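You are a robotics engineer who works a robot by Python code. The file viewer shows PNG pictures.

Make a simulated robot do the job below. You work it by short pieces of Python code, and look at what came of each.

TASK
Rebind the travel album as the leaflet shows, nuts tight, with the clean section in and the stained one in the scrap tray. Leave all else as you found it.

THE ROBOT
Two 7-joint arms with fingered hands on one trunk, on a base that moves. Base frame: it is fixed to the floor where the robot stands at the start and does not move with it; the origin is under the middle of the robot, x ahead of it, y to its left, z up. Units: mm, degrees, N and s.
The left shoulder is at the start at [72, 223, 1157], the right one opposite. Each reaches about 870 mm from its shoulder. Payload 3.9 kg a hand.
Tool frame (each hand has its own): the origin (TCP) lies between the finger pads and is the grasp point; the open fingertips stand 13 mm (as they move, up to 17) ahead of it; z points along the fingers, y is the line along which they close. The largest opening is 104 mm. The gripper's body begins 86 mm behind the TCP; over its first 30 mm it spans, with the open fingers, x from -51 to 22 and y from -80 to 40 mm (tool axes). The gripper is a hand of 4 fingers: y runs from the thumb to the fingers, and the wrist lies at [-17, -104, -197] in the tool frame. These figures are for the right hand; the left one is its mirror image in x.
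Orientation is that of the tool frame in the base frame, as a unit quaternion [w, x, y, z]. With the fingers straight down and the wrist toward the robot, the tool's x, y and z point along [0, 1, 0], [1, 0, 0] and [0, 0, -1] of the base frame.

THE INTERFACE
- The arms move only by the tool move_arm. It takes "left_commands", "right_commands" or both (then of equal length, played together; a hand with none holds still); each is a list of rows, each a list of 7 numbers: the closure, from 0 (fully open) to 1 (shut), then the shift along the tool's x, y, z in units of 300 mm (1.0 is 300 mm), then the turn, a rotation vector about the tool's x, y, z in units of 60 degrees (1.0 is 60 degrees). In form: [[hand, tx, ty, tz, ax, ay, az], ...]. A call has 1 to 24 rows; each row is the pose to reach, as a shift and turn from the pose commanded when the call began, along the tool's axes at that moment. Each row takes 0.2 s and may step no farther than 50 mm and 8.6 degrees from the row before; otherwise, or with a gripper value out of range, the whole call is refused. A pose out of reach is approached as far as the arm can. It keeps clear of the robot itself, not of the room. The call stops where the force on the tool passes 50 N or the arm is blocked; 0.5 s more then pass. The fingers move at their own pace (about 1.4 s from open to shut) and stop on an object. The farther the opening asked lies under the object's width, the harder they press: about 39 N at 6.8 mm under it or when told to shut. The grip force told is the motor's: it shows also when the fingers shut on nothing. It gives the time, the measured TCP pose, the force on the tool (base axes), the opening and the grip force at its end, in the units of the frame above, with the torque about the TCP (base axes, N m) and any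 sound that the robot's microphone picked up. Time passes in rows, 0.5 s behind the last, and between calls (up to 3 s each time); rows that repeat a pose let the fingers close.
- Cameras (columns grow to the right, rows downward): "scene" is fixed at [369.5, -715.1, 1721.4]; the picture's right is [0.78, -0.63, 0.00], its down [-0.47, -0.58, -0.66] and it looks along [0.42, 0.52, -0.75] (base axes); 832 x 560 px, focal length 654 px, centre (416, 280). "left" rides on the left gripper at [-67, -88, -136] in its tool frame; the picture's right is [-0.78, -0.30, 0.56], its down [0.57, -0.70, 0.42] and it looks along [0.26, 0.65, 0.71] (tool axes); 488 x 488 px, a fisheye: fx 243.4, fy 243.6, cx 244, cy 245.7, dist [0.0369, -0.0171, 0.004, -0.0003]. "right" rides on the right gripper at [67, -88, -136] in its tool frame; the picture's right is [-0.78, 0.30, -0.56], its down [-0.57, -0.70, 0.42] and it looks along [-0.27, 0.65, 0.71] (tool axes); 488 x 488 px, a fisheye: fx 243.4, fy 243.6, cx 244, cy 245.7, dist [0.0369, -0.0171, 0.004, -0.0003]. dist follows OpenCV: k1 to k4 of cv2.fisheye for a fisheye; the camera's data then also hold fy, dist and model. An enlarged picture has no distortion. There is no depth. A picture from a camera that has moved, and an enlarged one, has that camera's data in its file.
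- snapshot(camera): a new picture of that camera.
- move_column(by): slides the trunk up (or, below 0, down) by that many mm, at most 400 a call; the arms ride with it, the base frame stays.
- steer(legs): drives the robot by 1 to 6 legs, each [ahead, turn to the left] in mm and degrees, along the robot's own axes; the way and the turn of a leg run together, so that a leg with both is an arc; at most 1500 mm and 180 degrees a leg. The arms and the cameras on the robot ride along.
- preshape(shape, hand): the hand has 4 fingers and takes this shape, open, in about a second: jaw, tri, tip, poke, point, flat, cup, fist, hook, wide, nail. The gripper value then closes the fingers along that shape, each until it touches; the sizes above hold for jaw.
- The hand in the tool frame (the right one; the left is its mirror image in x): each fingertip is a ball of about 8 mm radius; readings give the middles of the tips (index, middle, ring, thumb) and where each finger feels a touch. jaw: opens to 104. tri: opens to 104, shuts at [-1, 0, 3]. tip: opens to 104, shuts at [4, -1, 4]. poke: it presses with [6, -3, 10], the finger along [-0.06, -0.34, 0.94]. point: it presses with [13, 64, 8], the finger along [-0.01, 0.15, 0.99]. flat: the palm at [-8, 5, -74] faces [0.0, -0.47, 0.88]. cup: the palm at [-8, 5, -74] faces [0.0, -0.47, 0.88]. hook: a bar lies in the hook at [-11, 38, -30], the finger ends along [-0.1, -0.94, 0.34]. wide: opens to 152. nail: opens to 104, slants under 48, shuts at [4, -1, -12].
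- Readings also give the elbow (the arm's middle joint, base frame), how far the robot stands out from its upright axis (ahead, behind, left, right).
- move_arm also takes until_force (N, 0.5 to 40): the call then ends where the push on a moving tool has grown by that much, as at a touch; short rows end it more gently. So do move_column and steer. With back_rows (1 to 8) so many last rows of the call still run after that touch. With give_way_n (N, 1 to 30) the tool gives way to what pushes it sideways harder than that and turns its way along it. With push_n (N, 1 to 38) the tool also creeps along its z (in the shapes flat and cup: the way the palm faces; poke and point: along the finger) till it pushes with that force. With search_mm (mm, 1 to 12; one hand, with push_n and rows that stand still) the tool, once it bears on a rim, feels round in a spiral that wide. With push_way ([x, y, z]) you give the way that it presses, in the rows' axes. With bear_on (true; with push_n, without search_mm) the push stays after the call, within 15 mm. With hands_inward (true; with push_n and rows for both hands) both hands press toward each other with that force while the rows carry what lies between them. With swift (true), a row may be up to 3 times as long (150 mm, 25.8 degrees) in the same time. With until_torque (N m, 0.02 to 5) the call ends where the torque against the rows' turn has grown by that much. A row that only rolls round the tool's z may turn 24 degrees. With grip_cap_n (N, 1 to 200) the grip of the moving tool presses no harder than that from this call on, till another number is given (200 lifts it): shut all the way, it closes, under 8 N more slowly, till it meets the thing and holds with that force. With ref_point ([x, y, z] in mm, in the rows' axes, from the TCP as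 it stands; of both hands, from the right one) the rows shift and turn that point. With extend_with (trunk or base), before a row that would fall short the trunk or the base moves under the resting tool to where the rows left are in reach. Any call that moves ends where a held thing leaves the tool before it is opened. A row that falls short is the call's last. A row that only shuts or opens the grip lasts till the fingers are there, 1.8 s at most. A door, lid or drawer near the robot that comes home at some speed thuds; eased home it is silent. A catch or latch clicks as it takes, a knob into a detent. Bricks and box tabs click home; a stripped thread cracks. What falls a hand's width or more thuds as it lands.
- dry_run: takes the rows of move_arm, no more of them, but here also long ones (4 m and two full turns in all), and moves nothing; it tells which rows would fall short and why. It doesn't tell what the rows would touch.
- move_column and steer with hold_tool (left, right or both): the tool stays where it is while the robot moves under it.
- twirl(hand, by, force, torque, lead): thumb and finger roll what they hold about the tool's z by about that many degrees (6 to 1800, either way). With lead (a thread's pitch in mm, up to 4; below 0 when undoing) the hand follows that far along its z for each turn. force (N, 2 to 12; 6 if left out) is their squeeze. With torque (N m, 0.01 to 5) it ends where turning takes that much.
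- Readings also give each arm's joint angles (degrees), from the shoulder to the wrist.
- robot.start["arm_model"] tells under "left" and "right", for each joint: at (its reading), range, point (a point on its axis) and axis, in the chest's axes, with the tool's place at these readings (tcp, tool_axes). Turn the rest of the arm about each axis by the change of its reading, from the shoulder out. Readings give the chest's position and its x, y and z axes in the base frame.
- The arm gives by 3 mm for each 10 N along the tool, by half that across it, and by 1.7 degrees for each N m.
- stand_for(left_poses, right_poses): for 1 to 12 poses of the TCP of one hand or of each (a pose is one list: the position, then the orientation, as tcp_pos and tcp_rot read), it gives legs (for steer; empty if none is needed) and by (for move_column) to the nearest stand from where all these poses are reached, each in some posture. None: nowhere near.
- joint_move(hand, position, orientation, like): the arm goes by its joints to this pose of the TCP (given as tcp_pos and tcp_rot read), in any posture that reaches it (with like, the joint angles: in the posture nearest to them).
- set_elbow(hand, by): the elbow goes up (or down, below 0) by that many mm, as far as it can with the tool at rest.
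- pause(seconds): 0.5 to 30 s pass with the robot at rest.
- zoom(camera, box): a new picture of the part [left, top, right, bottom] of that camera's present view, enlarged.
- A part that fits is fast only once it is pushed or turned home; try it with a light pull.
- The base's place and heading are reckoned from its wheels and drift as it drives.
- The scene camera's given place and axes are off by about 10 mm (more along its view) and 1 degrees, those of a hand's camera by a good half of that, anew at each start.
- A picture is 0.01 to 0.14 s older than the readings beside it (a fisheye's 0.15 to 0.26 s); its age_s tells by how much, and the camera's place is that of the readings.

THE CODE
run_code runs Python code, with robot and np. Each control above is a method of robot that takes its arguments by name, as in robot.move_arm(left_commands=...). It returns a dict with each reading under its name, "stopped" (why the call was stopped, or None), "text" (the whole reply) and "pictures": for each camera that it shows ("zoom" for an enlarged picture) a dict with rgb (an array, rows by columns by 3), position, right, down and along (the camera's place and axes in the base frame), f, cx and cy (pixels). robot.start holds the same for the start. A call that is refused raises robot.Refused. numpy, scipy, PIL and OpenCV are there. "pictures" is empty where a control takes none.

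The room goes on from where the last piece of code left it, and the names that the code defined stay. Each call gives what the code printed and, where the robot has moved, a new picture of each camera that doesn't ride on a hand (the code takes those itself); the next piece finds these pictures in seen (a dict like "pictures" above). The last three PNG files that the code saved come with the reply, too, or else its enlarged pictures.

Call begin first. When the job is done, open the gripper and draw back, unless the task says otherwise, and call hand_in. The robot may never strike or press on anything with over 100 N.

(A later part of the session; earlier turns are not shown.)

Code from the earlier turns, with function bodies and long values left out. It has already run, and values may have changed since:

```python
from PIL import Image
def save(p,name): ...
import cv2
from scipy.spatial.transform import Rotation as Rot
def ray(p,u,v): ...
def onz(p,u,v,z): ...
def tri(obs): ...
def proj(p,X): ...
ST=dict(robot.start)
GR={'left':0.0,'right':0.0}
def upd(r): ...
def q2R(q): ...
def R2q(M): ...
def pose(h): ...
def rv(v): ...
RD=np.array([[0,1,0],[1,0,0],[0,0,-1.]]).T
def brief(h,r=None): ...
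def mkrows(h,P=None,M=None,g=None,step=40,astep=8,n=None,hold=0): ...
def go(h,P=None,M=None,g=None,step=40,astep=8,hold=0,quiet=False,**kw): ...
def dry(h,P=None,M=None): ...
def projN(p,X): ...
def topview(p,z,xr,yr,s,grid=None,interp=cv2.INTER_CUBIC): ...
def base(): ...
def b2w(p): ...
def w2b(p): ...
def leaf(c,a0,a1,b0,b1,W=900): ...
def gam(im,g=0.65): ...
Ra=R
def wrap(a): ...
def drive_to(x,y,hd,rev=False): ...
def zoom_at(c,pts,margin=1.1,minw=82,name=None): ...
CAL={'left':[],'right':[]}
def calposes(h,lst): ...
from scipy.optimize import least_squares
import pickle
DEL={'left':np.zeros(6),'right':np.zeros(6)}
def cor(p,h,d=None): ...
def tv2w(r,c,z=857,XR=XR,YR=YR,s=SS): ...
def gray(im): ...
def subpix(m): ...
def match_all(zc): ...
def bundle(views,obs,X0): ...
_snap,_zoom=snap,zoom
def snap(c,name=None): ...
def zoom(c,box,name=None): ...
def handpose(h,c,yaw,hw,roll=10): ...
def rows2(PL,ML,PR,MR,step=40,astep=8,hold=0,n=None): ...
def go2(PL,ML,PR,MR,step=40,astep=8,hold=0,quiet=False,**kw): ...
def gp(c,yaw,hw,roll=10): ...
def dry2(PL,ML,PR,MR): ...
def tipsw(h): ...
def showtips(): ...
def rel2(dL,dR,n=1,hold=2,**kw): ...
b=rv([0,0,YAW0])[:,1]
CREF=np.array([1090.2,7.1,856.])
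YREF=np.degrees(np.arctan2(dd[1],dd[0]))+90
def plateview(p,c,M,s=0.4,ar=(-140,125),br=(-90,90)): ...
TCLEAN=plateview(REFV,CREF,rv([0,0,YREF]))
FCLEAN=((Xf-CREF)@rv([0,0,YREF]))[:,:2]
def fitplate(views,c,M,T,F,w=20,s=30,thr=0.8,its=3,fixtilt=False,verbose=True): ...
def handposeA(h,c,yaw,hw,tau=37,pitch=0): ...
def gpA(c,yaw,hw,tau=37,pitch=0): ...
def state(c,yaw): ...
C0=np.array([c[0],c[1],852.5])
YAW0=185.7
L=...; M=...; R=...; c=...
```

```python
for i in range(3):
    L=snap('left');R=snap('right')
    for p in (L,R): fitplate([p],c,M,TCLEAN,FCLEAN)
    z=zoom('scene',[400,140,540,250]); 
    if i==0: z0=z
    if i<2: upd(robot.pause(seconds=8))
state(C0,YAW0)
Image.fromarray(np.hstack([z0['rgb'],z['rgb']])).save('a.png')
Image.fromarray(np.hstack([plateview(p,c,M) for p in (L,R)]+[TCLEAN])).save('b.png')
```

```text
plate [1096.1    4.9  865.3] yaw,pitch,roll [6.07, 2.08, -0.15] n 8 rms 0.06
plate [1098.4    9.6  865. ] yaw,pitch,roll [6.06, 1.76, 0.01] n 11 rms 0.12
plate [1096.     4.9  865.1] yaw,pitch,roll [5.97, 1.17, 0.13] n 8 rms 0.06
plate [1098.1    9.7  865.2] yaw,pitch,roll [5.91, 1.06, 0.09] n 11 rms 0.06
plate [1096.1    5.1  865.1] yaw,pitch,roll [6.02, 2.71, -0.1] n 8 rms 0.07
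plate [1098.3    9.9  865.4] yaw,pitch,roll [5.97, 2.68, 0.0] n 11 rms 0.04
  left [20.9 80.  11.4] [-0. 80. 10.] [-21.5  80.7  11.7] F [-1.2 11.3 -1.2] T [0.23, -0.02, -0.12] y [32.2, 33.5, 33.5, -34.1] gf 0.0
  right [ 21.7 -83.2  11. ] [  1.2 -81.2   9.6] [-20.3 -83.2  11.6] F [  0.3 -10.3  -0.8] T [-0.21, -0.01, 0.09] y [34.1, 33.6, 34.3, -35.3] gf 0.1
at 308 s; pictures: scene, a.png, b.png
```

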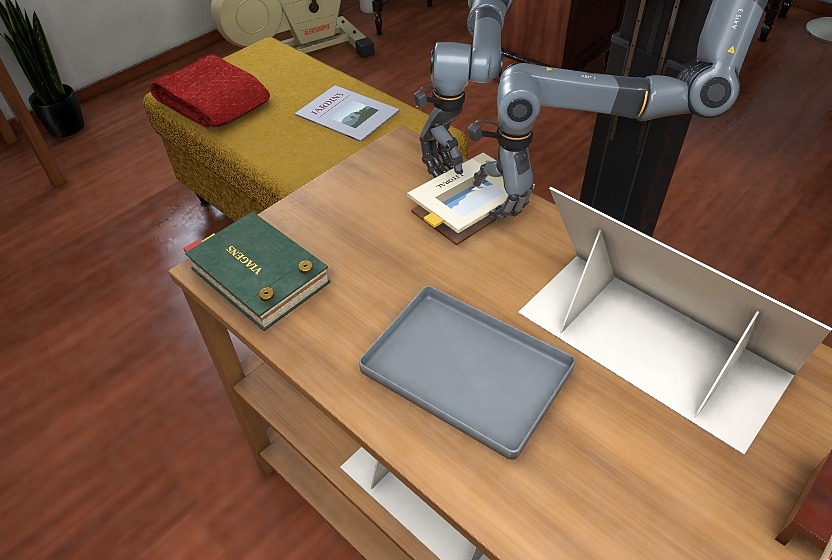

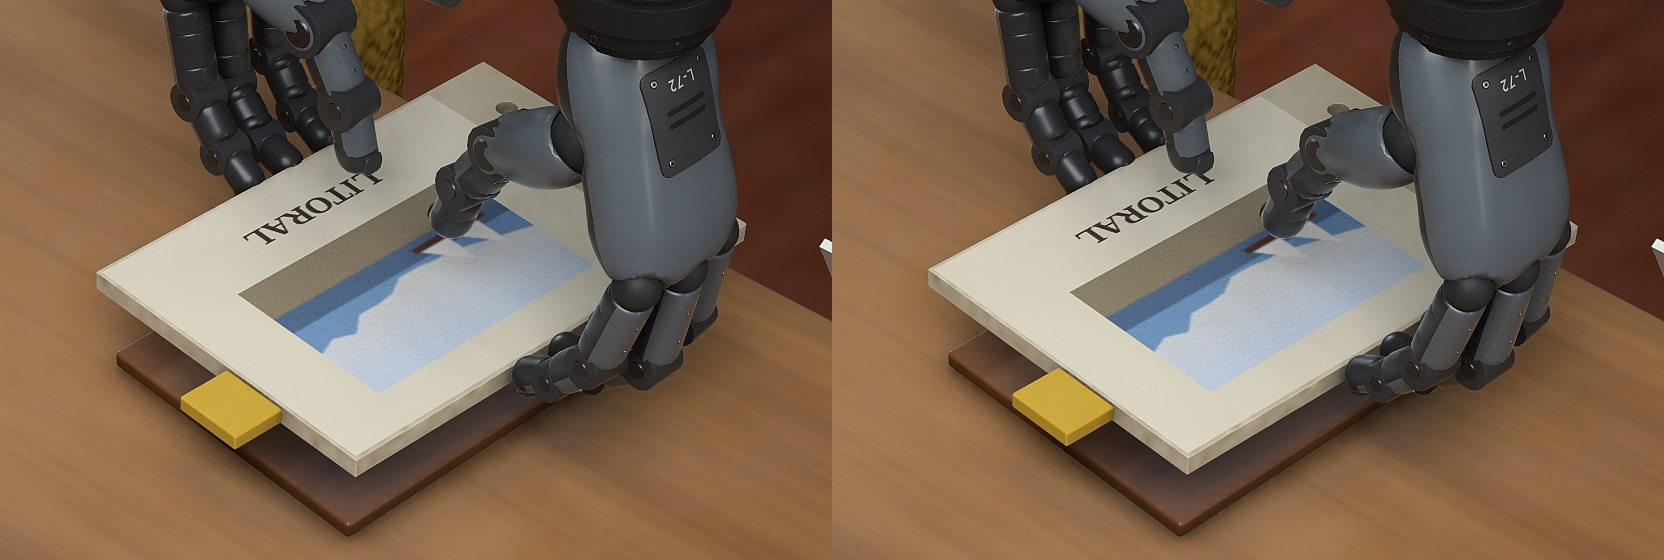

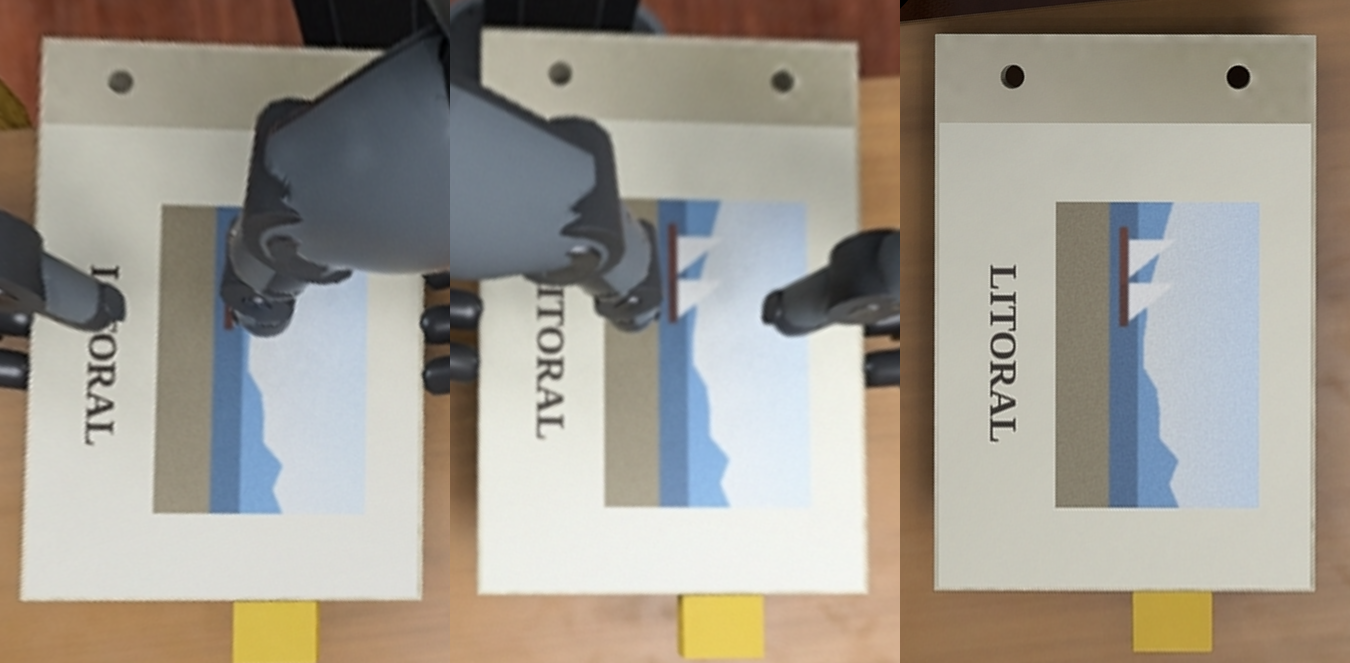

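```python
rel2([0,0,30],[0,0,30],n=6,hold=2); state(C0,YAW0)
Rac=cor(Ra,'right'); print('ottoman leg',onz(Rac,208,410,0),'table leg',onz(Rac,192,317,0))
L=snap('left');R=snap('right')
Image.fromarray(np.hstack([topview(p,0,(700,2200),(-300,1200),3,100) for p in (Rac,R)])).save('a.png')
def rigid_rows(dp,dyaw,c,n,hold=0,dpitch=0,yaw=0):
    rr={}
    for h in ('left','right'):
        p,M=pose(h); rows=[]
        for i in range(1,n+1):
            f=i/n; Q=rv([0,0,dyaw*f])@rv(rv([0,0,yaw])[:,1]*dpitch*f); P=np.array(c)+np.array(dp)*f+Q@(p-c)
            rows.append([GR[h]]+[float(x) for x in M.T@(P-p)/300]+[float(x) for x in np.degrees(Rot.from_matrix(M.T@Q@M).as_rotvec())/60])
        rr[h+'_commands']=rows+[rows[-1]]*hold
    return rr
def gripc(): return (tipsw('left')[[0,2]].mean(0)+tipsw('right')[[0,2]].mean(0))/2
def gripyaw():
    d=tipsw('left')[[0,2]].mean(0)-tipsw('right')[[0,2]].mean(0); return np.degrees(np.arctan2(d[1],d[0]))-90
def drytxt(rr): return '\n'.join(l for l in robot.dry_run(**rr)['text'].split('\n') if 'fingertips at' not in l)
g=gripc(); print(g,gripyaw())
for tgt,dy in (([518,27,826],-25),([510,80,826],-25),([518,27,826],-35)):
    print(tgt,dy,drytxt(rigid_rows(b2w(tgt)-g,dy,g,8)))
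```

```text
left [22.6 80.1 41.5] [ 1.7 80.1 40. ] [-19.8  80.9  41.8] F [-0.5 10.  -0.9] T [0.26, -0.03, -0.11] y [32.2, 33.5, 33.5, -34.1] gf 0.0
  right [ 21.  -82.8  39.3] [  0.6 -80.9  37.9] [-20.9 -83.   40. ] F [ -0.  -10.2  -0.9] T [-0.23, 0.01, 0.09] y [34.1, 33.6, 34.3, -35.3] gf 0.0
   ['left_touch: [[-8.2, 28.3, 7.8], [10.9, 30.2, 7.6], [33.0, 29.2, 3.3], -]', 'right_touch: [[10.3, 28.5, 7.2], [-10.7, 30.0, 7.1], [-32.9, 28.9, 4.3], -]']
ottoman leg [1473.   611.9    0. ] table leg [1132.9  307.9    0. ]
[1096.7    7.9  893.2] -174.7579400913379
[518, 27, 826] -25 every row is in reach
[510, 80, 826] -25 every row is in reach
[518, 27, 826] -35 every row is in reach
at 310 s; pictures: scene, a.png
```

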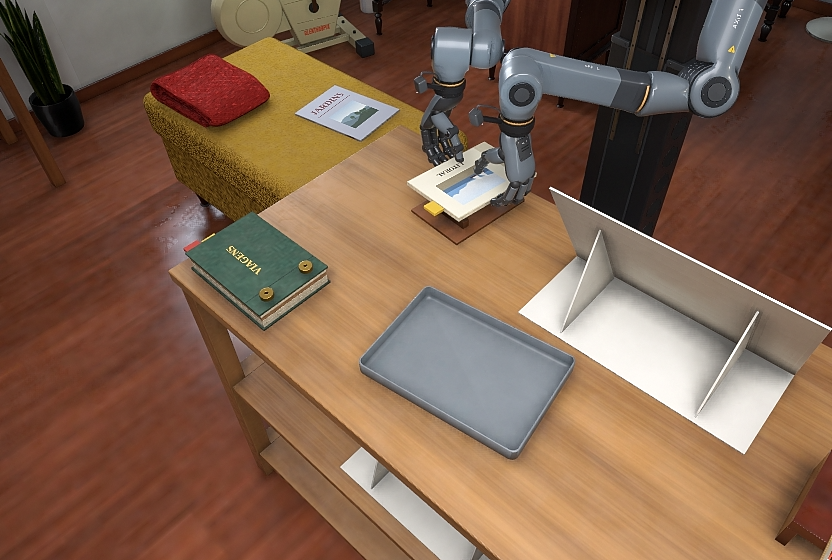

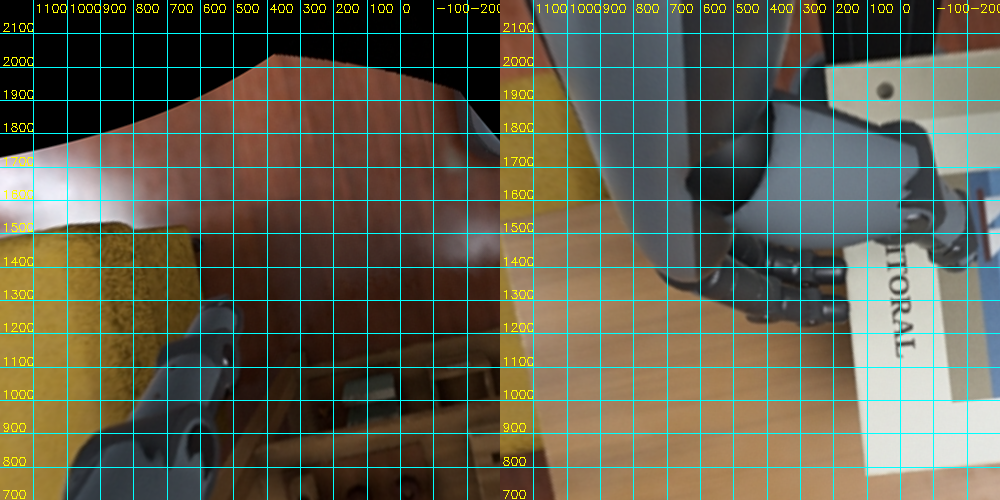

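```python
def carry(dp=(0,0,0),dyaw=0,dpitch=0,droll=0,c=None,n=None,hold=2,step=12,astep=3,**kw):
    dp=np.array(dp,float); c=gripc() if c is None else np.array(c,float); Y=rv([0,0,gripyaw()])
    w=np.array([0,0,dyaw])+Y[:,1]*dpitch+Y[:,0]*droll
    n=n or max(1,int(np.ceil(max(np.linalg.norm(dp)/step,np.linalg.norm(w)/astep)))); n=min(n,24-hold)
    rr={}
    for h in ('left','right'):
        M=pose(h)[1]; rows=[[GR[h]]+[float(x) for x in M.T@dp*i/n/300]+[float(x) for x in M.T@w*i/n/60] for i in range(1,n+1)]
        rr[h+'_commands']=rows+[rows[-1]]*hold
    if np.linalg.norm(w)>0:
        p,M=pose('right'); kw['ref_point']=[float(x) for x in M.T@(c-p)]
    r=upd(robot.move_arm(**rr,**kw)); return r
def held(): state(gripc(),gripyaw()); print('  grip',gripc(),round(gripyaw(),2))
upd(robot.steer(legs=[[0,-22]])); print(ST['robot x, y, heading'],ST['stopped']); held()
upd(robot.steer(legs=[[80,0]])); print(ST['robot x, y, heading'],ST['stopped']); held()
carry(dyaw=-15); held()
```

```text
[1606.1, 54.3, 163.3] None
  left [21.2 82.4 -0.1] [ 0.3 82.2 -1.6] [-21.2  82.8   0.2] F [ 0.1 10.4 -1.4] T [0.2, -0.0, -0.15] y [32.2, 33.5, 33.5, -34.1] gf 0.1
  right [ 21.2 -82.5  -0.1] [  0.3 -80.5  -2.1] [-21.2 -82.7  -0. ] F [  0.4 -11.4  -1.6] T [-0.19, -0.02, 0.13] y [33.9, 33.6, 34.3, -35.3] gf 0.1
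   ['left_touch: [[-9.0, 28.3, 7.4], [12.0, 30.1, 6.9], [33.2, 29.6, 4.6], -]', 'right_touch: [[10.3, 28.1, 7.2], [-10.3, 30.2, 7.9], [-32.9, 29.5, 4.0], -]']
  grip [1116.2  204.2  893.1] -197.03
[1526.5, 80.1, 163.0] None
  left [21.  81.9  0.2] [ 0.5 80.7 -0.4] [-21.   81.3   1.4] F [-0.6 10.6 -0.5] T [0.21, -0.01, -0.09] y [33.5, 33.5, 33.5, -34.1] gf 0.0
  right [ 21.2 -80.5  -1.3] [  0.8 -80.3  -0.8] [-21.2 -82.6  -0.4] F [ 0.7 -9.1 -0.2] T [-0.21, -0.0, 0.08] y [32.9, 32.6, 34.3, -35.3] gf 0.2
   ['left_touch: [[-9.0, 28.7, 8.2], [10.9, 30.3, 6.1], [33.2, 28.7, 4.2], -]', 'right_touch: [[8.4, 28.2, 7.5], [-11.6, 29.9, 7.2], [-32.9, 29.2, 3.7], -]']
  grip [1036.5  227.3  891.9] -196.91
  left [21.2 82.2 -0.3] [ 0.3 81.2 -0.2] [-21.2  82.1   1.5] F [ 0.1 10.2 -1.4] T [0.22, -0.03, -0.1] y [34.1, 33.5, 33.5, -34.1] gf 0.0
  right [ 21.1 -81.9  -1.2] [ -0.  -81.6  -1.8] [-21.1 -82.4   0.1] F [  0.2 -10.   -1.1] T [-0.2, -0.02, 0.11] y [33.9, 34.4, 34.2, -35.3] gf 0.1
   ['left_touch: [[-10.6, 29.1, 7.8], [11.5, 29.9, 7.5], [32.7, 28.9, 4.1], -]', 'right_touch: [[10.2, 29.4, 7.8], [-10.0, 30.4, 7.9], [-32.9, 29.1, 4.6], -]']
  grip [1038.6  225.5  892.8] -210.95
at 317 s; pictures: scene
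```

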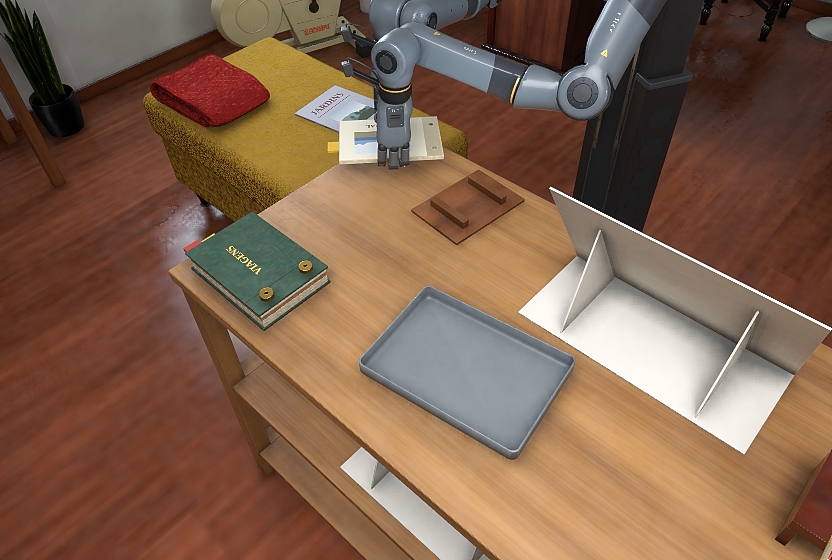

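```python
print(ST['right_joint angles'],ST['left_joint angles'])
carry(dyaw=-16); held(); print(ST['right_joint angles'],ST['left_joint angles'])
L=snap('left');R=snap('right')
for p in (L,R): c,M=fitplate([p],gripc()+[0,0,3],rv([0,0,gripyaw()+180]),TCLEAN,FCLEAN)
Image.fromarray(np.hstack([topview(p,818,(780,1300),(-120,450),1,100) for p in (L,R)])).save('a.png')
```

```text
[16.3, 11.5, -36.6, 99.0, 16.7, -103.2, 150.4] [24.6, 17.5, -38.4, 93.0, 26.7, -97.9, 124.1]
  left [21.2 82.   1. ] [ 0.3 81.   0.9] [-21.2  81.8   2.4] F [ 0.4  9.4 -1.1] T [0.23, 0.01, -0.08] y [34.1, 33.5, 33.5, -34.1] gf 0.1
  right [ 21.1 -81.7  -2.5] [ -0.  -81.4  -3. ] [-21.1 -82.2  -1. ] F [-0.2 -9.7 -1. ] T [-0.19, 0.0, 0.09] y [33.9, 34.4, 34.2, -35.3] gf 0.1
   ['left_touch: [[-9.5, 29.1, 7.4], [10.9, 30.8, 7.7], [33.7, 29.1, 4.4], -]', 'right_touch: [[9.4, 29.4, 8.1], [-11.5, 29.7, 8.2], [-33.2, 28.6, 4.3], -]']
  grip [1039.7  225.   892. ] -227.09
[12.1, 7.4, -36.6, 101.1, 10.9, -105.3, 165.1] [29.4, 18.8, -40.5, 88.6, 31.1, -94.4, 109.2]
plate [1039.7  224.1  895.6] yaw,pitch,roll [-47.02, 2.09, -1.24] n 8 rms 0.08
plate [1040.4  227.6  895.1] yaw,pitch,roll [-47.07, 1.68, -1.2] n 11 rms 0.07
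at 319 s; pictures: scene, a.png
```

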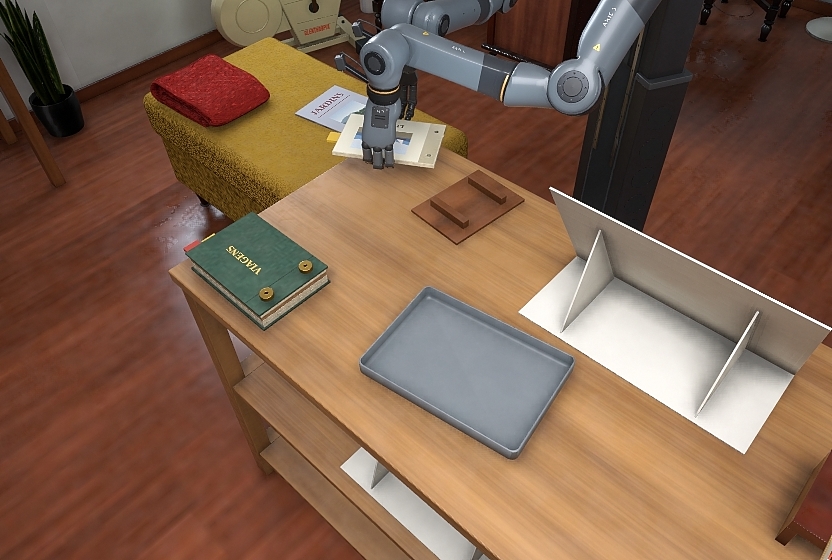

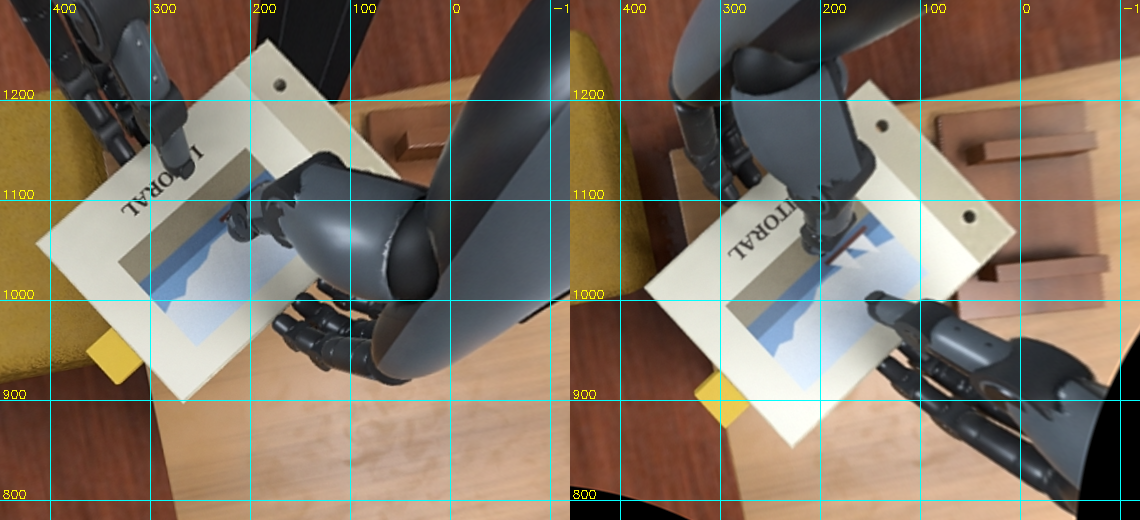

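```python
carry(dp=[8,14,-52],droll=-1.1); held()
r=carry(dp=[0,0,-20],n=14,hold=0,until_force=2); print(r['stopped']); held()
L=snap('left');R=snap('right')
for p in (L,R): c,M=fitplate([p],gripc()+[0,0,3],rv([0,0,gripyaw()+180]),TCLEAN,FCLEAN)
zoom('scene',[320,110,480,230],'z.png');
```

```text
left [21.2 83.2 -0.3] [-0.4 82.  -0.8] [-21.2  81.8   1.8] F [ 0.2 10.2 -0.9] T [0.21, -0.01, -0.1] y [34.3, 33.9, 32.3, -34.1] gf 0.1
  right [ 21.1 -82.3  -1.4] [ -0. -82.  -2.] [-21.1 -82.7  -0.1] F [  0.3 -10.5  -1.2] T [-0.2, -0.01, 0.1] y [33.9, 34.4, 34.2, -35.3] gf 0.0
   ['left_touch: [[-9.8, 29.3, 7.6], [11.2, 30.6, 8.8], [32.8, 29.2, 4.1], -]', 'right_touch: [[9.3, 29.1, 8.0], [-11.3, 29.9, 8.6], [-32.6, 28.2, 3.8], -]']
  grip [1047.6  238.7  841. ] -227.11
stopped in row 10 (left hand): the force on the tool changed by as much as was asked; the commanded pose now lies on the row's line, as far along as the tool got
  left [20.9 82.4  1.2] [-0.4 81.2  0.1] [-20.9  84.    1.8] F [ 0.6  4.9 -1.3] T [0.08, -0.02, -0.07] y [31.1, 30.9, 32.3, -34.1] gf 0.0
  right [ 20.9 -83.   -1.4] [  0.8 -81.6  -2.7] [-20.9 -83.5  -1.6] F [ 0.1 -5.2 -0.9] T [-0.08, -0.02, 0.05] y [31.6, 31.8, 33.3, -35.3] gf 0.0
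   ['left_touch: [-, [9.8, 26.9, 8.8], -, -]', 'right_touch: [[9.0, 26.3, 7.8], [-11.6, 26.9, 8.1], -, -]', "stopped in row 10 (left hand): the force on the tool changed by as much as was asked; the commanded pose now lies on the row's line, as far along as the tool got"]
  grip [1047.7  239.2  831.1] -226.72
plate [1046.1  237.4  832.8] yaw,pitch,roll [-47.07, 1.68, -0.61] n 8 rms 0.05
plate [1049.4  240.6  834.4] yaw,pitch,roll [-47.06, 1.54, -0.8] n 11 rms 0.07
at 324 s; pictures: scene, z.png
```

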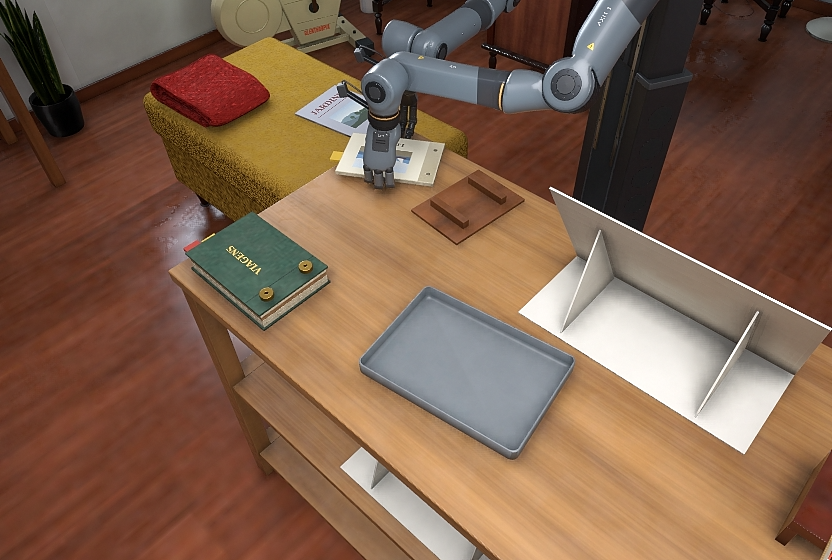

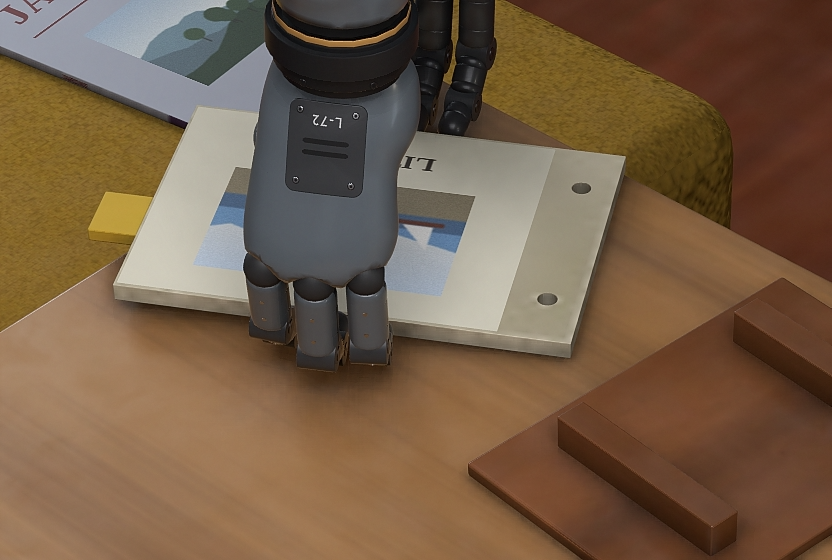

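```python
def squeeze(d,n=1,hold=2,**kw):
    bb=rv([0,0,gripyaw()])[:,1]; return rel2(-bb*d,bb*d,n=n,hold=hold,**kw)
def Fm(h): return np.array(ST[h+'_mean force'] if (h+'_mean force') in ST['text'] else ST[h+'_wrist_force'])
def Fsum():
    Y=rv([0,0,gripyaw()]); l,r=Fm('left')@Y,Fm('right')@Y; return l+r,(l[1]-r[1])/2,l[2],r[2]
def line(tag=''):
    f,s,lz,rz=Fsum(); print(tag,'grip',gripc(),'Fsum',f,'sq',round(s,1),'fz',round(lz,1),round(rz,1),ST['stopped'] or '',[l for l in ST['text'].split('\n') if 'sound' in l or 'heard' in l] or '')
    return f
squeeze(1.5); line()
for i in range(8):
    carry(dp=[0,0,-1.5],hold=4); f=line(i)
    if f[2]>0.3: break
held()
L=snap('left');R=snap('right')
for p in (L,R): c,M=fitplate([p],gripc()+[0,0,3],rv([0,0,gripyaw()+180]),TCLEAN,FCLEAN)
```

```text
grip [1048.1  238.5  829.1] Fsum [-0.1 -0.2 -2.1] sq 4.6 fz -1.4 -0.7  
0 grip [1048.7  238.8  828.1] Fsum [0.3 0.2 1.2] sq 4.4 fz 0.2 1.0  
  left [21.2 83.8 -0.1] [-0.  82.3 -1. ] [-21.2  83.2   0.3] F [0.4 4.5 0.2] T [0.13, 0.03, -0.02] y [34.6, 34.1, 34.2, -34.1] gf 0.1
  right [ 21.4 -83.7  -0.5] [  0.6 -82.2  -1.1] [-21.4 -83.2   0.3] F [-0.1 -4.3  1. ] T [-0.16, 0.0, 0.04] y [34.5, 34.1, 34.7, -35.3] gf 0.1
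   ['left_touch: [-, [10.3, 30.9, 9.4], -, -]', 'right_touch: [[6.1, 34.6, 11.8], [-11.9, 32.1, 8.5], -, -]']
  grip [1048.7  238.8  828.1] -226.81
plate [1047.6  237.   831.2] yaw,pitch,roll [-47.04, 0.83, -0.38] n 8 rms 0.04
plate [1049.4  241.4  832.5] yaw,pitch,roll [-47.0, 0.83, -0.48] n 11 rms 0.06
at 326 s; pictures: scene
```

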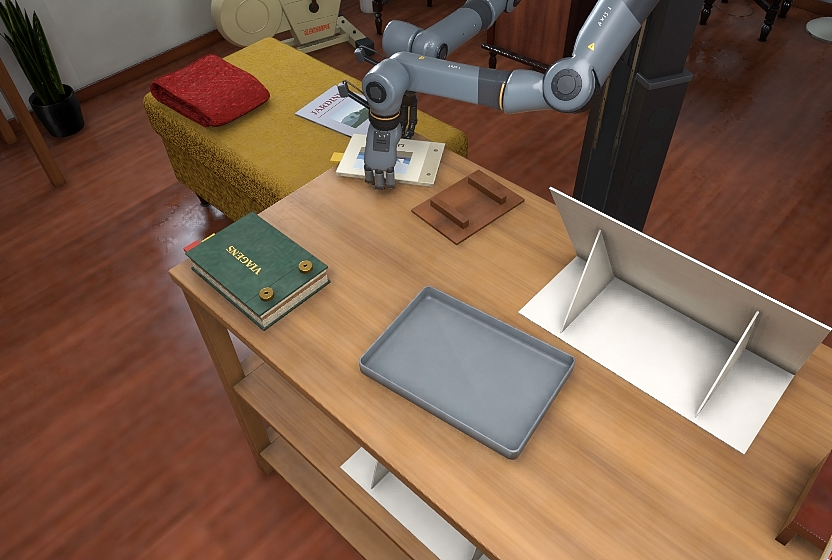

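```python
bb=rv([0,0,gripyaw()])[:,1]
rel2(bb*4+[0,0,0.3],-bb*4+[0,0,0.3],n=3,hold=2); line()
rel2(bb*5+[0,0,3],-bb*5+[0,0,3],n=2,hold=1); line()
rel2([0,0,40],[0,0,40],n=2,hold=2); line()
L=snap('left');R=snap('right')
for p in (L,R): c,M=fitplate([p],c,M,TCLEAN,FCLEAN)
```

```text
grip [1047.7  238.7  829.1] Fsum [-0.3  0.4  0.3] sq 1.0 fz -0.3 0.6  
 grip [1048.9  239.   831. ] Fsum [-1.2 -0.6  0. ] sq -0.2 fz -0.4 0.4  
 grip [1048.4  238.6  871.3] Fsum [-0.4 -0.   0.1] sq 0.2 fz -0.1 0.2  
plate [1045.9  237.6  831. ] yaw,pitch,roll [-47.12, -0.22, 1.06] n 10 rms 0.18
plate [1047.6  241.7  829.7] yaw,pitch,roll [-47.08, 0.07, -0.19] n 12 rms 0.07
at 329 s; pictures: scene
```

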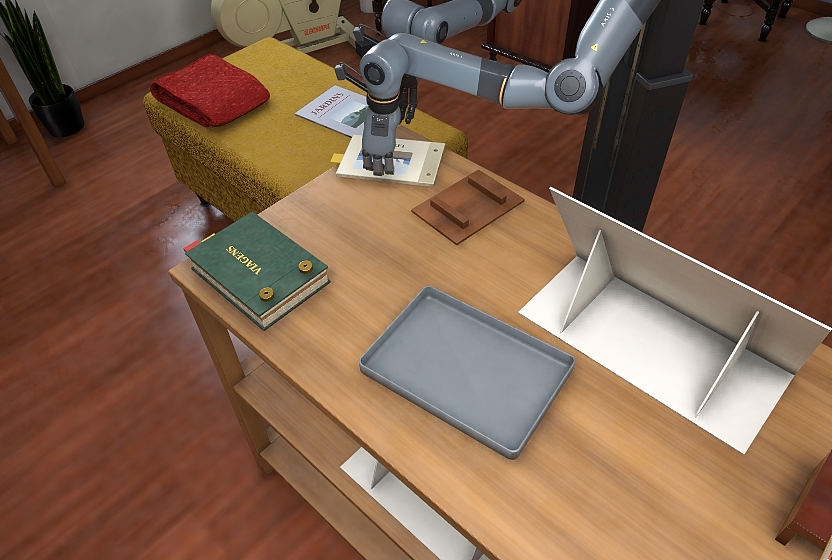

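```python
CP=c.copy(); CP[2]=830; MP=rv([0,0,-47.1]); YP=132.9
CAL2={'left':[],'right':[]}
def grabviews():
    upd(robot.pause(seconds=0.5))
    for h in ('left','right'): CAL2[h].append(_snap(h))
grabviews()
f=rv([0,0,YP])[:,0]
for (df,dz,dy,hw,tau) in [(-60,60,10,90,37),(-90,110,25,110,37),(-40,60,45,100,45),(-80,50,60,100,37),(-100,90,30,130,28),(-60,150,30,100,45)]:
    g=gpA(CP+f*df+[0,0,dz],YP+dy,hw,tau); t=dry2(*g)
    if not t.startswith('every'): print(t[:200]); continue
    go2(*g,quiet=True); grabviews()
print(len(CAL2['left']))
def plateobs(p,c,M,T,F,w=20,s=25,thr=0.88):
    Tg=gray(T); g=gray(plateview(p,c,M)); out=[]
    for (a,bb) in F:
        r=int(round((125-a)/0.4)); k=int(round((90-bb)/0.4)); ss=min(s,min(r,k)-w)
        mx,cc,rr=subpix(cv2.matchTemplate(g[r-w-ss:r+w+ss+1,k-w-ss:k+w+ss+1],Tg[r-w:r+w+1,k-w:k+w+1],cv2.TM_CCOEFF_NORMED))
        if mx>thr: out.append([125-r*0.4,90-k*0.4,*proj(p,c+M@np.array([125-(r+rr-ss)*0.4,90-(k+cc-ss)*0.4,0]))])
    return np.array(out)
VW=[]
for h in ('left','right'):
    for p,z in CAL[h]: VW.append((h,0,z,plateobs(cor(z,h),CREF,rv([0,0,YREF]),TCLEAN,FCLEAN[2:])))
    for p in CAL2[h]: VW.append((h,1,p,plateobs(cor(p,h),CP,MP,TCLEAN,FCLEAN[2:])))
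VW=[v for v in VW if len(v[3])>=5]; print([len(v[3]) for v in VW])
def res(x):
    d={'left':x[:6],'right':x[6:12]}; PP=[(CREF+x[12:15],rv([0,0,YREF+x[15]])),(CP+x[16:19],rv([0,0,x[19]])@MP)]; sc=1+x[20]/100; N=x[21:].reshape(-1,6); out=[]
    for i,(h,k,p,o) in enumerate(VW):
        q=cor(p,h,d[h]+N[i]); c_,M_=PP[k]; u,v=projN(q,c_+sc*o[:,:2]@M_[:,:2].T); out+=[(u-o[:,2])/0.2,(v-o[:,3])/0.2]
    return np.concatenate(out+[(N[:,:3]/0.5).ravel(),(N[:,3:]/0.08).ravel()])
x0=np.concatenate([DEL['left'],DEL['right'],np.zeros(9+6*len(VW))])
so=least_squares(res,x0,loss='soft_l1',f_scale=2,max_nfev=25)
print(np.round(x0[:12],2).tolist()); print(np.round(so.x[:21],2).tolist()); print(np.round(np.sqrt(np.diag(np.linalg.inv(so.jac.T@so.jac)))[:21],2).tolist())
N=so.x[21:].reshape(-1,6); print(np.round(N.std(0),2).tolist(),np.sqrt(np.mean(so.fun**2)))
```

```text
7
[11, 12, 11, 10, 12, 11, 12, 11, 12, 12, 9, 11, 12, 11, 12, 12, 12, 12, 12, 12, 11, 12, 12, 12, 12, 12, 12, 10, 11, 12, 11, 9, 12, 11]
[-5.36, 8.58, -3.3, 0.19, 0.71, 0.12, -0.01, -7.81, -3.66, 0.18, 0.21, 0.25]
[-5.7, 7.17, -1.92, 0.17, 0.69, 0.02, -0.53, -9.11, -2.58, 0.2, 0.2, 0.14, 1.51, 0.02, -1.93, 0.1, -0.24, -2.6, -0.97, 0.21, 0.16]
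[0.33, 0.43, 0.68, 0.04, 0.05, 0.08, 0.34, 0.43, 0.67, 0.04, 0.05, 0.09, 0.38, 0.26, 0.49, 0.08, 0.26, 0.25, 0.59, 0.08, 0.17]
[0.44, 0.54, 0.47, 0.05, 0.05, 0.04] 1.1936956649571582
at 339 s; pictures: scene
```

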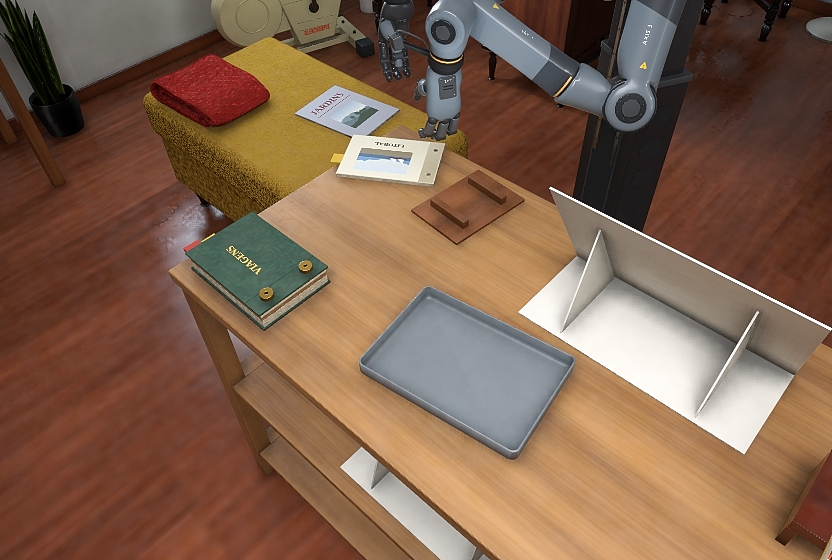

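```python
DEL['left'],DEL['right']=so.x[:6].copy(),so.x[6:12].copy(); pickle.dump(DEL,open('del.pkl','wb'))
o,Mb=base()
go2(*gpA(b2w([470,0,980]),163,130),quiet=True)
g=(b2w([490,170,1150]),Mb@RD,b2w([490,-170,1150]),Mb@RD); print(dry2(*g)); go2(*g)
upd(robot.move_column(by=110)); print(ST['chest position'],ST['stands out'])
upd(robot.steer(legs=[[-390,0]])); print(ST['robot x, y, heading'],ST['stopped'])
drive_to(2050,-1645,186.3,rev=True)
L=snap('left','left.png'); R=snap('right','right.png')
Image.fromarray(np.hstack([topview(p,0,(-700,2300),(-2800,-600),5,500) for p in (L,R)])).save('map.png')
```

```text
every row is in reach
left t 344.1 pos [1010.3   60.1 1151.1] z [-0.0, -0.0, -1.0] y [-0.95, 0.3, 0.0] F [1.4, -0.3, 0.7] T [0.04, -0.01, -0.01] w 52.0 gf 0.0 stop None
right t 344.1 pos [1106.5  385.  1150. ] z [0.01, 0.01, -1.0] y [-0.96, 0.29, -0.0] F [0.3, 0.8, 0.2] T [0.01, 0.02, 0.0] w 52.0 gf 0.1 stop None
[1528.9, 82.1, 1454.8] [561.0, 235.0, 544.0, 542.0]
[1906.1, -34.6, 163.2] None
Traceback (most recent call last):
  File "code48", line 8, in <module>
    drive_to(2050,-1645,186.3,rev=True)
    ~~~~~~~~^^^^^^^^^^^^^^^^^^^^^^^^^^^
  File "code20", line 12, in drive_to
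    upd(robot.steer(legs=legs))
        ~~~~~~~~~~~^^^^^^^^^^^
Refused: -1616.8164305201751 is not a number from -1500 to 1500
at 349 s; pictures: scene
```

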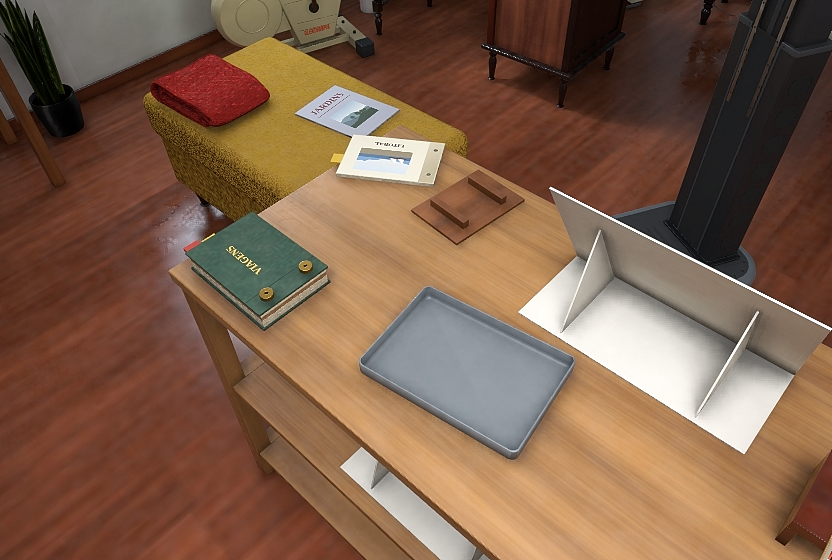

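```python
for h in ('left','right'):
    upd(robot.set_elbow(hand=h,by=-220)); print(ST[h+'_elbow'],ST[h+'_joint angles'],ST['stands out'])
def drive_to(x,y,hd=None,rev=False):
    x0,y0,h0=ST['robot x, y, heading']; a=np.degrees(np.arctan2(y-y0,x-x0))+(180 if rev else 0)
    for k in range(2):
        e=wrap(a-ST['robot x, y, heading'][2])
        if abs(e)>1.0: upd(robot.steer(legs=[[0,float(e)]]))
        if ST['stopped']: print(ST['stopped']); return
    x0,y0,h0=ST['robot x, y, heading']; d=(x-x0)*np.cos(np.radians(h0))+(y-y0)*np.sin(np.radians(h0))
    n=int(abs(d)//1400)+1; upd(robot.steer(legs=[[float(d/n),0]]*n))
    if hd is not None and not ST['stopped']:
        for k in range(2):
            e=wrap(hd-ST['robot x, y, heading'][2])
            if abs(e)>1.0 and not ST['stopped']: upd(robot.steer(legs=[[0,float(e)]]))
    print(ST['robot x, y, heading'],ST['stopped'])
drive_to(2130,-1560,189,rev=True)
L=snap('left','left.png'); R=snap('right','right.png')
Image.fromarray(np.hstack([topview(p,0,(-700,2300),(-2800,-600),5,500) for p in (L,R)])).save('map.png')
```

```text
[1658.8, -237.1, 1188.8] [15.5, 11.3, -16.3, 134.1, 2.2, -110.4, 24.1] [561.0, 235.0, 329.0, 543.0]
[1804.8, 229.0, 1182.2] [15.7, 2.3, -14.8, 131.7, -6.0, -110.9, 16.2] [561.0, 235.0, 332.0, 285.0]
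[2110.9, -1584.1, -171.1] None
at 370 s; pictures: scene, left.png, right.png, map.png
```

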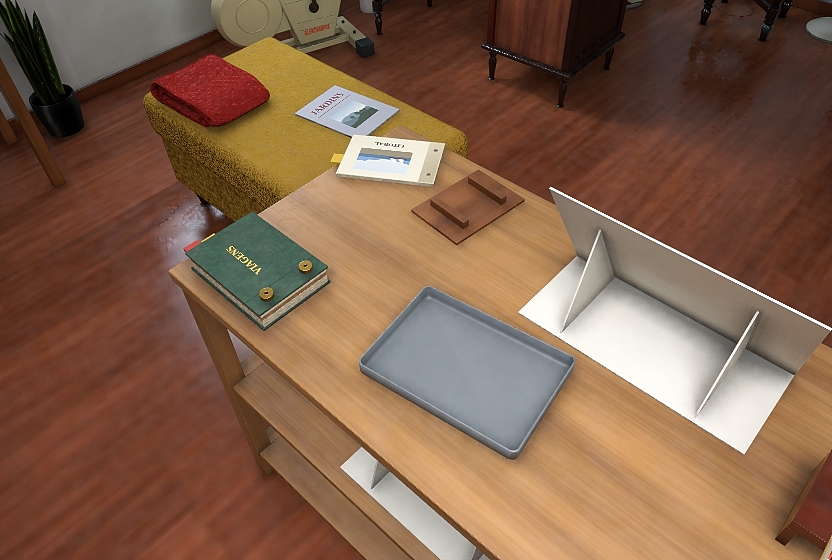

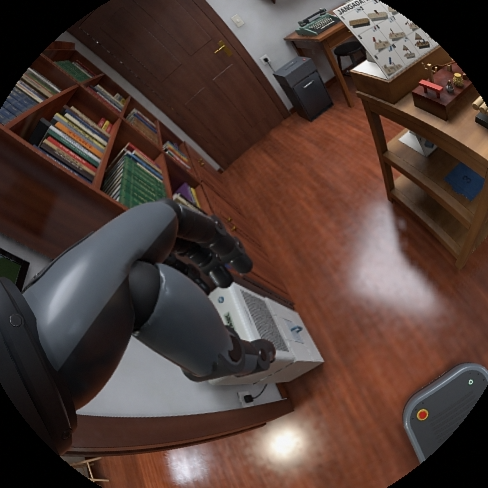

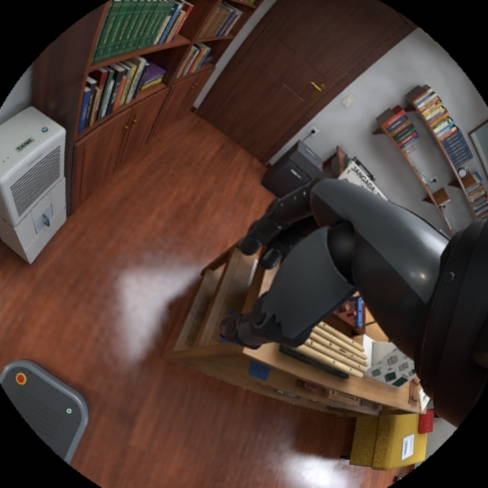

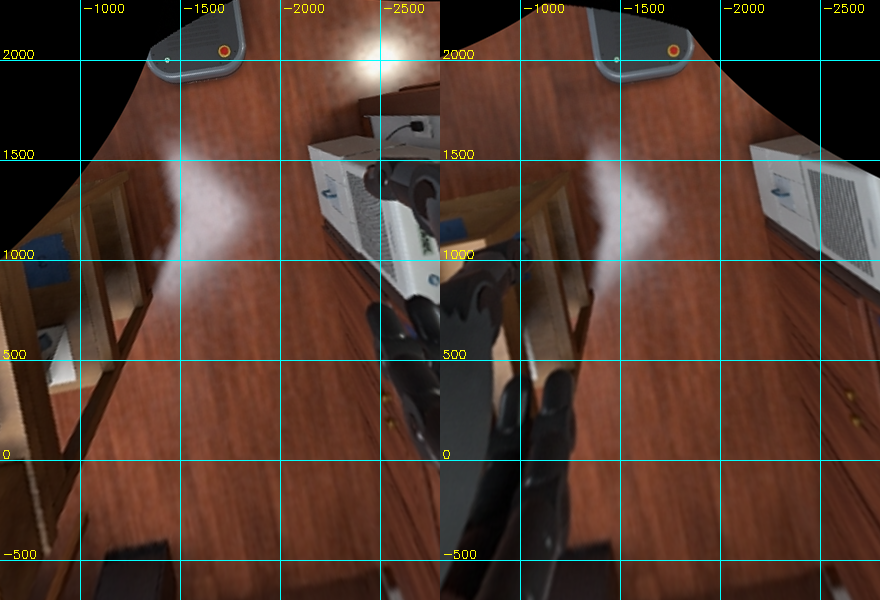

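```python
drive_to(1200,-1758)
if not ST['stopped']: drive_to(430,-1905,102.5)
L=snap('left','left.png'); R=snap('right','right.png')
Image.fromarray(np.hstack([topview(p,0,(-1200,1500),(-2200,1500),6,500) for p in (L,R)])).save('map.png')
```

```text
[1189.7, -1766.7, -169.0] None
[435.5, -1915.8, 102.9] None
at 385 s; pictures: scene, left.png, right.png, map.png
```

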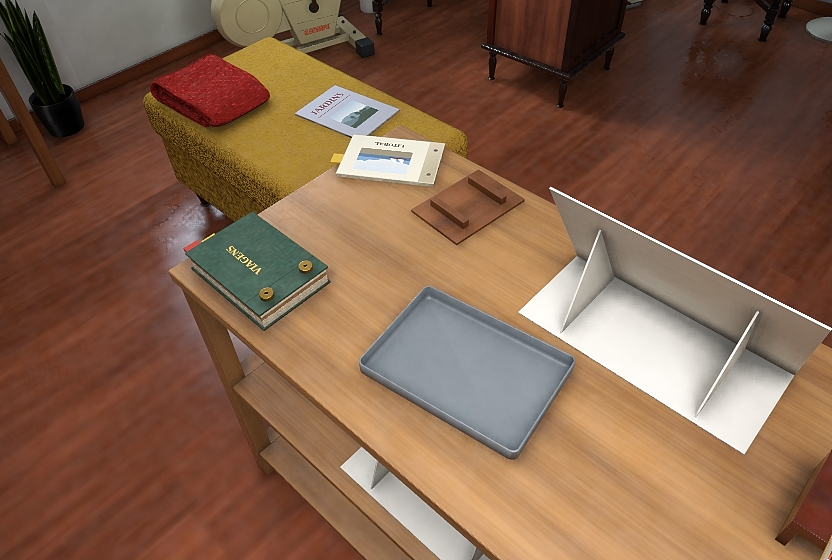

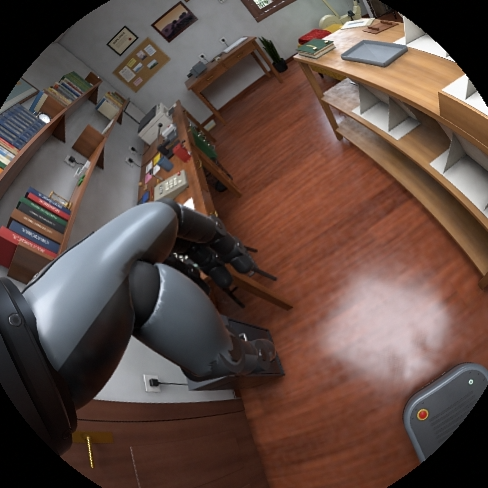

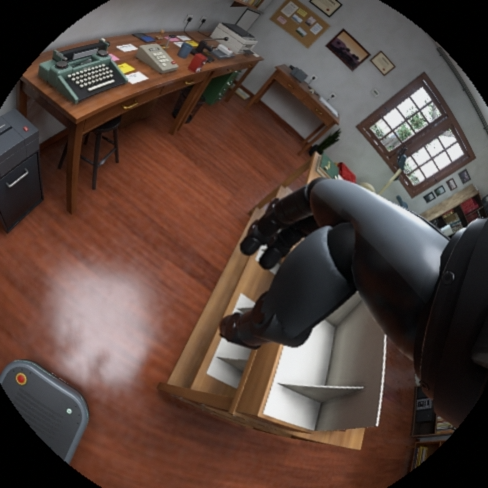

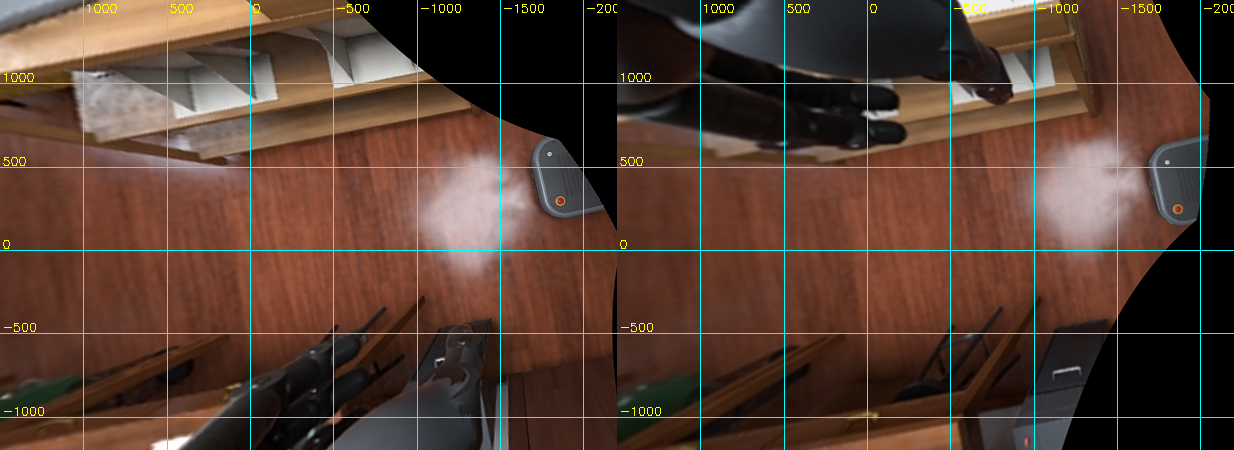

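```python
drive_to(200,-800); 
if not ST['stopped']: drive_to(-80,600,0)
L=snap('left','left.png'); R=snap('right','right.png')
Image.fromarray(np.hstack([topview(p,z,(-200,1400),(-500,1500),4,100) for p,z in ((L,0),(R,0),(L,821))])).save('map.png')
```

```text
[166.8, -775.7, 103.1] None
[-79.7, 611.5, 0.4] None
at 405 s; pictures: scene, left.png, right.png, map.png
```

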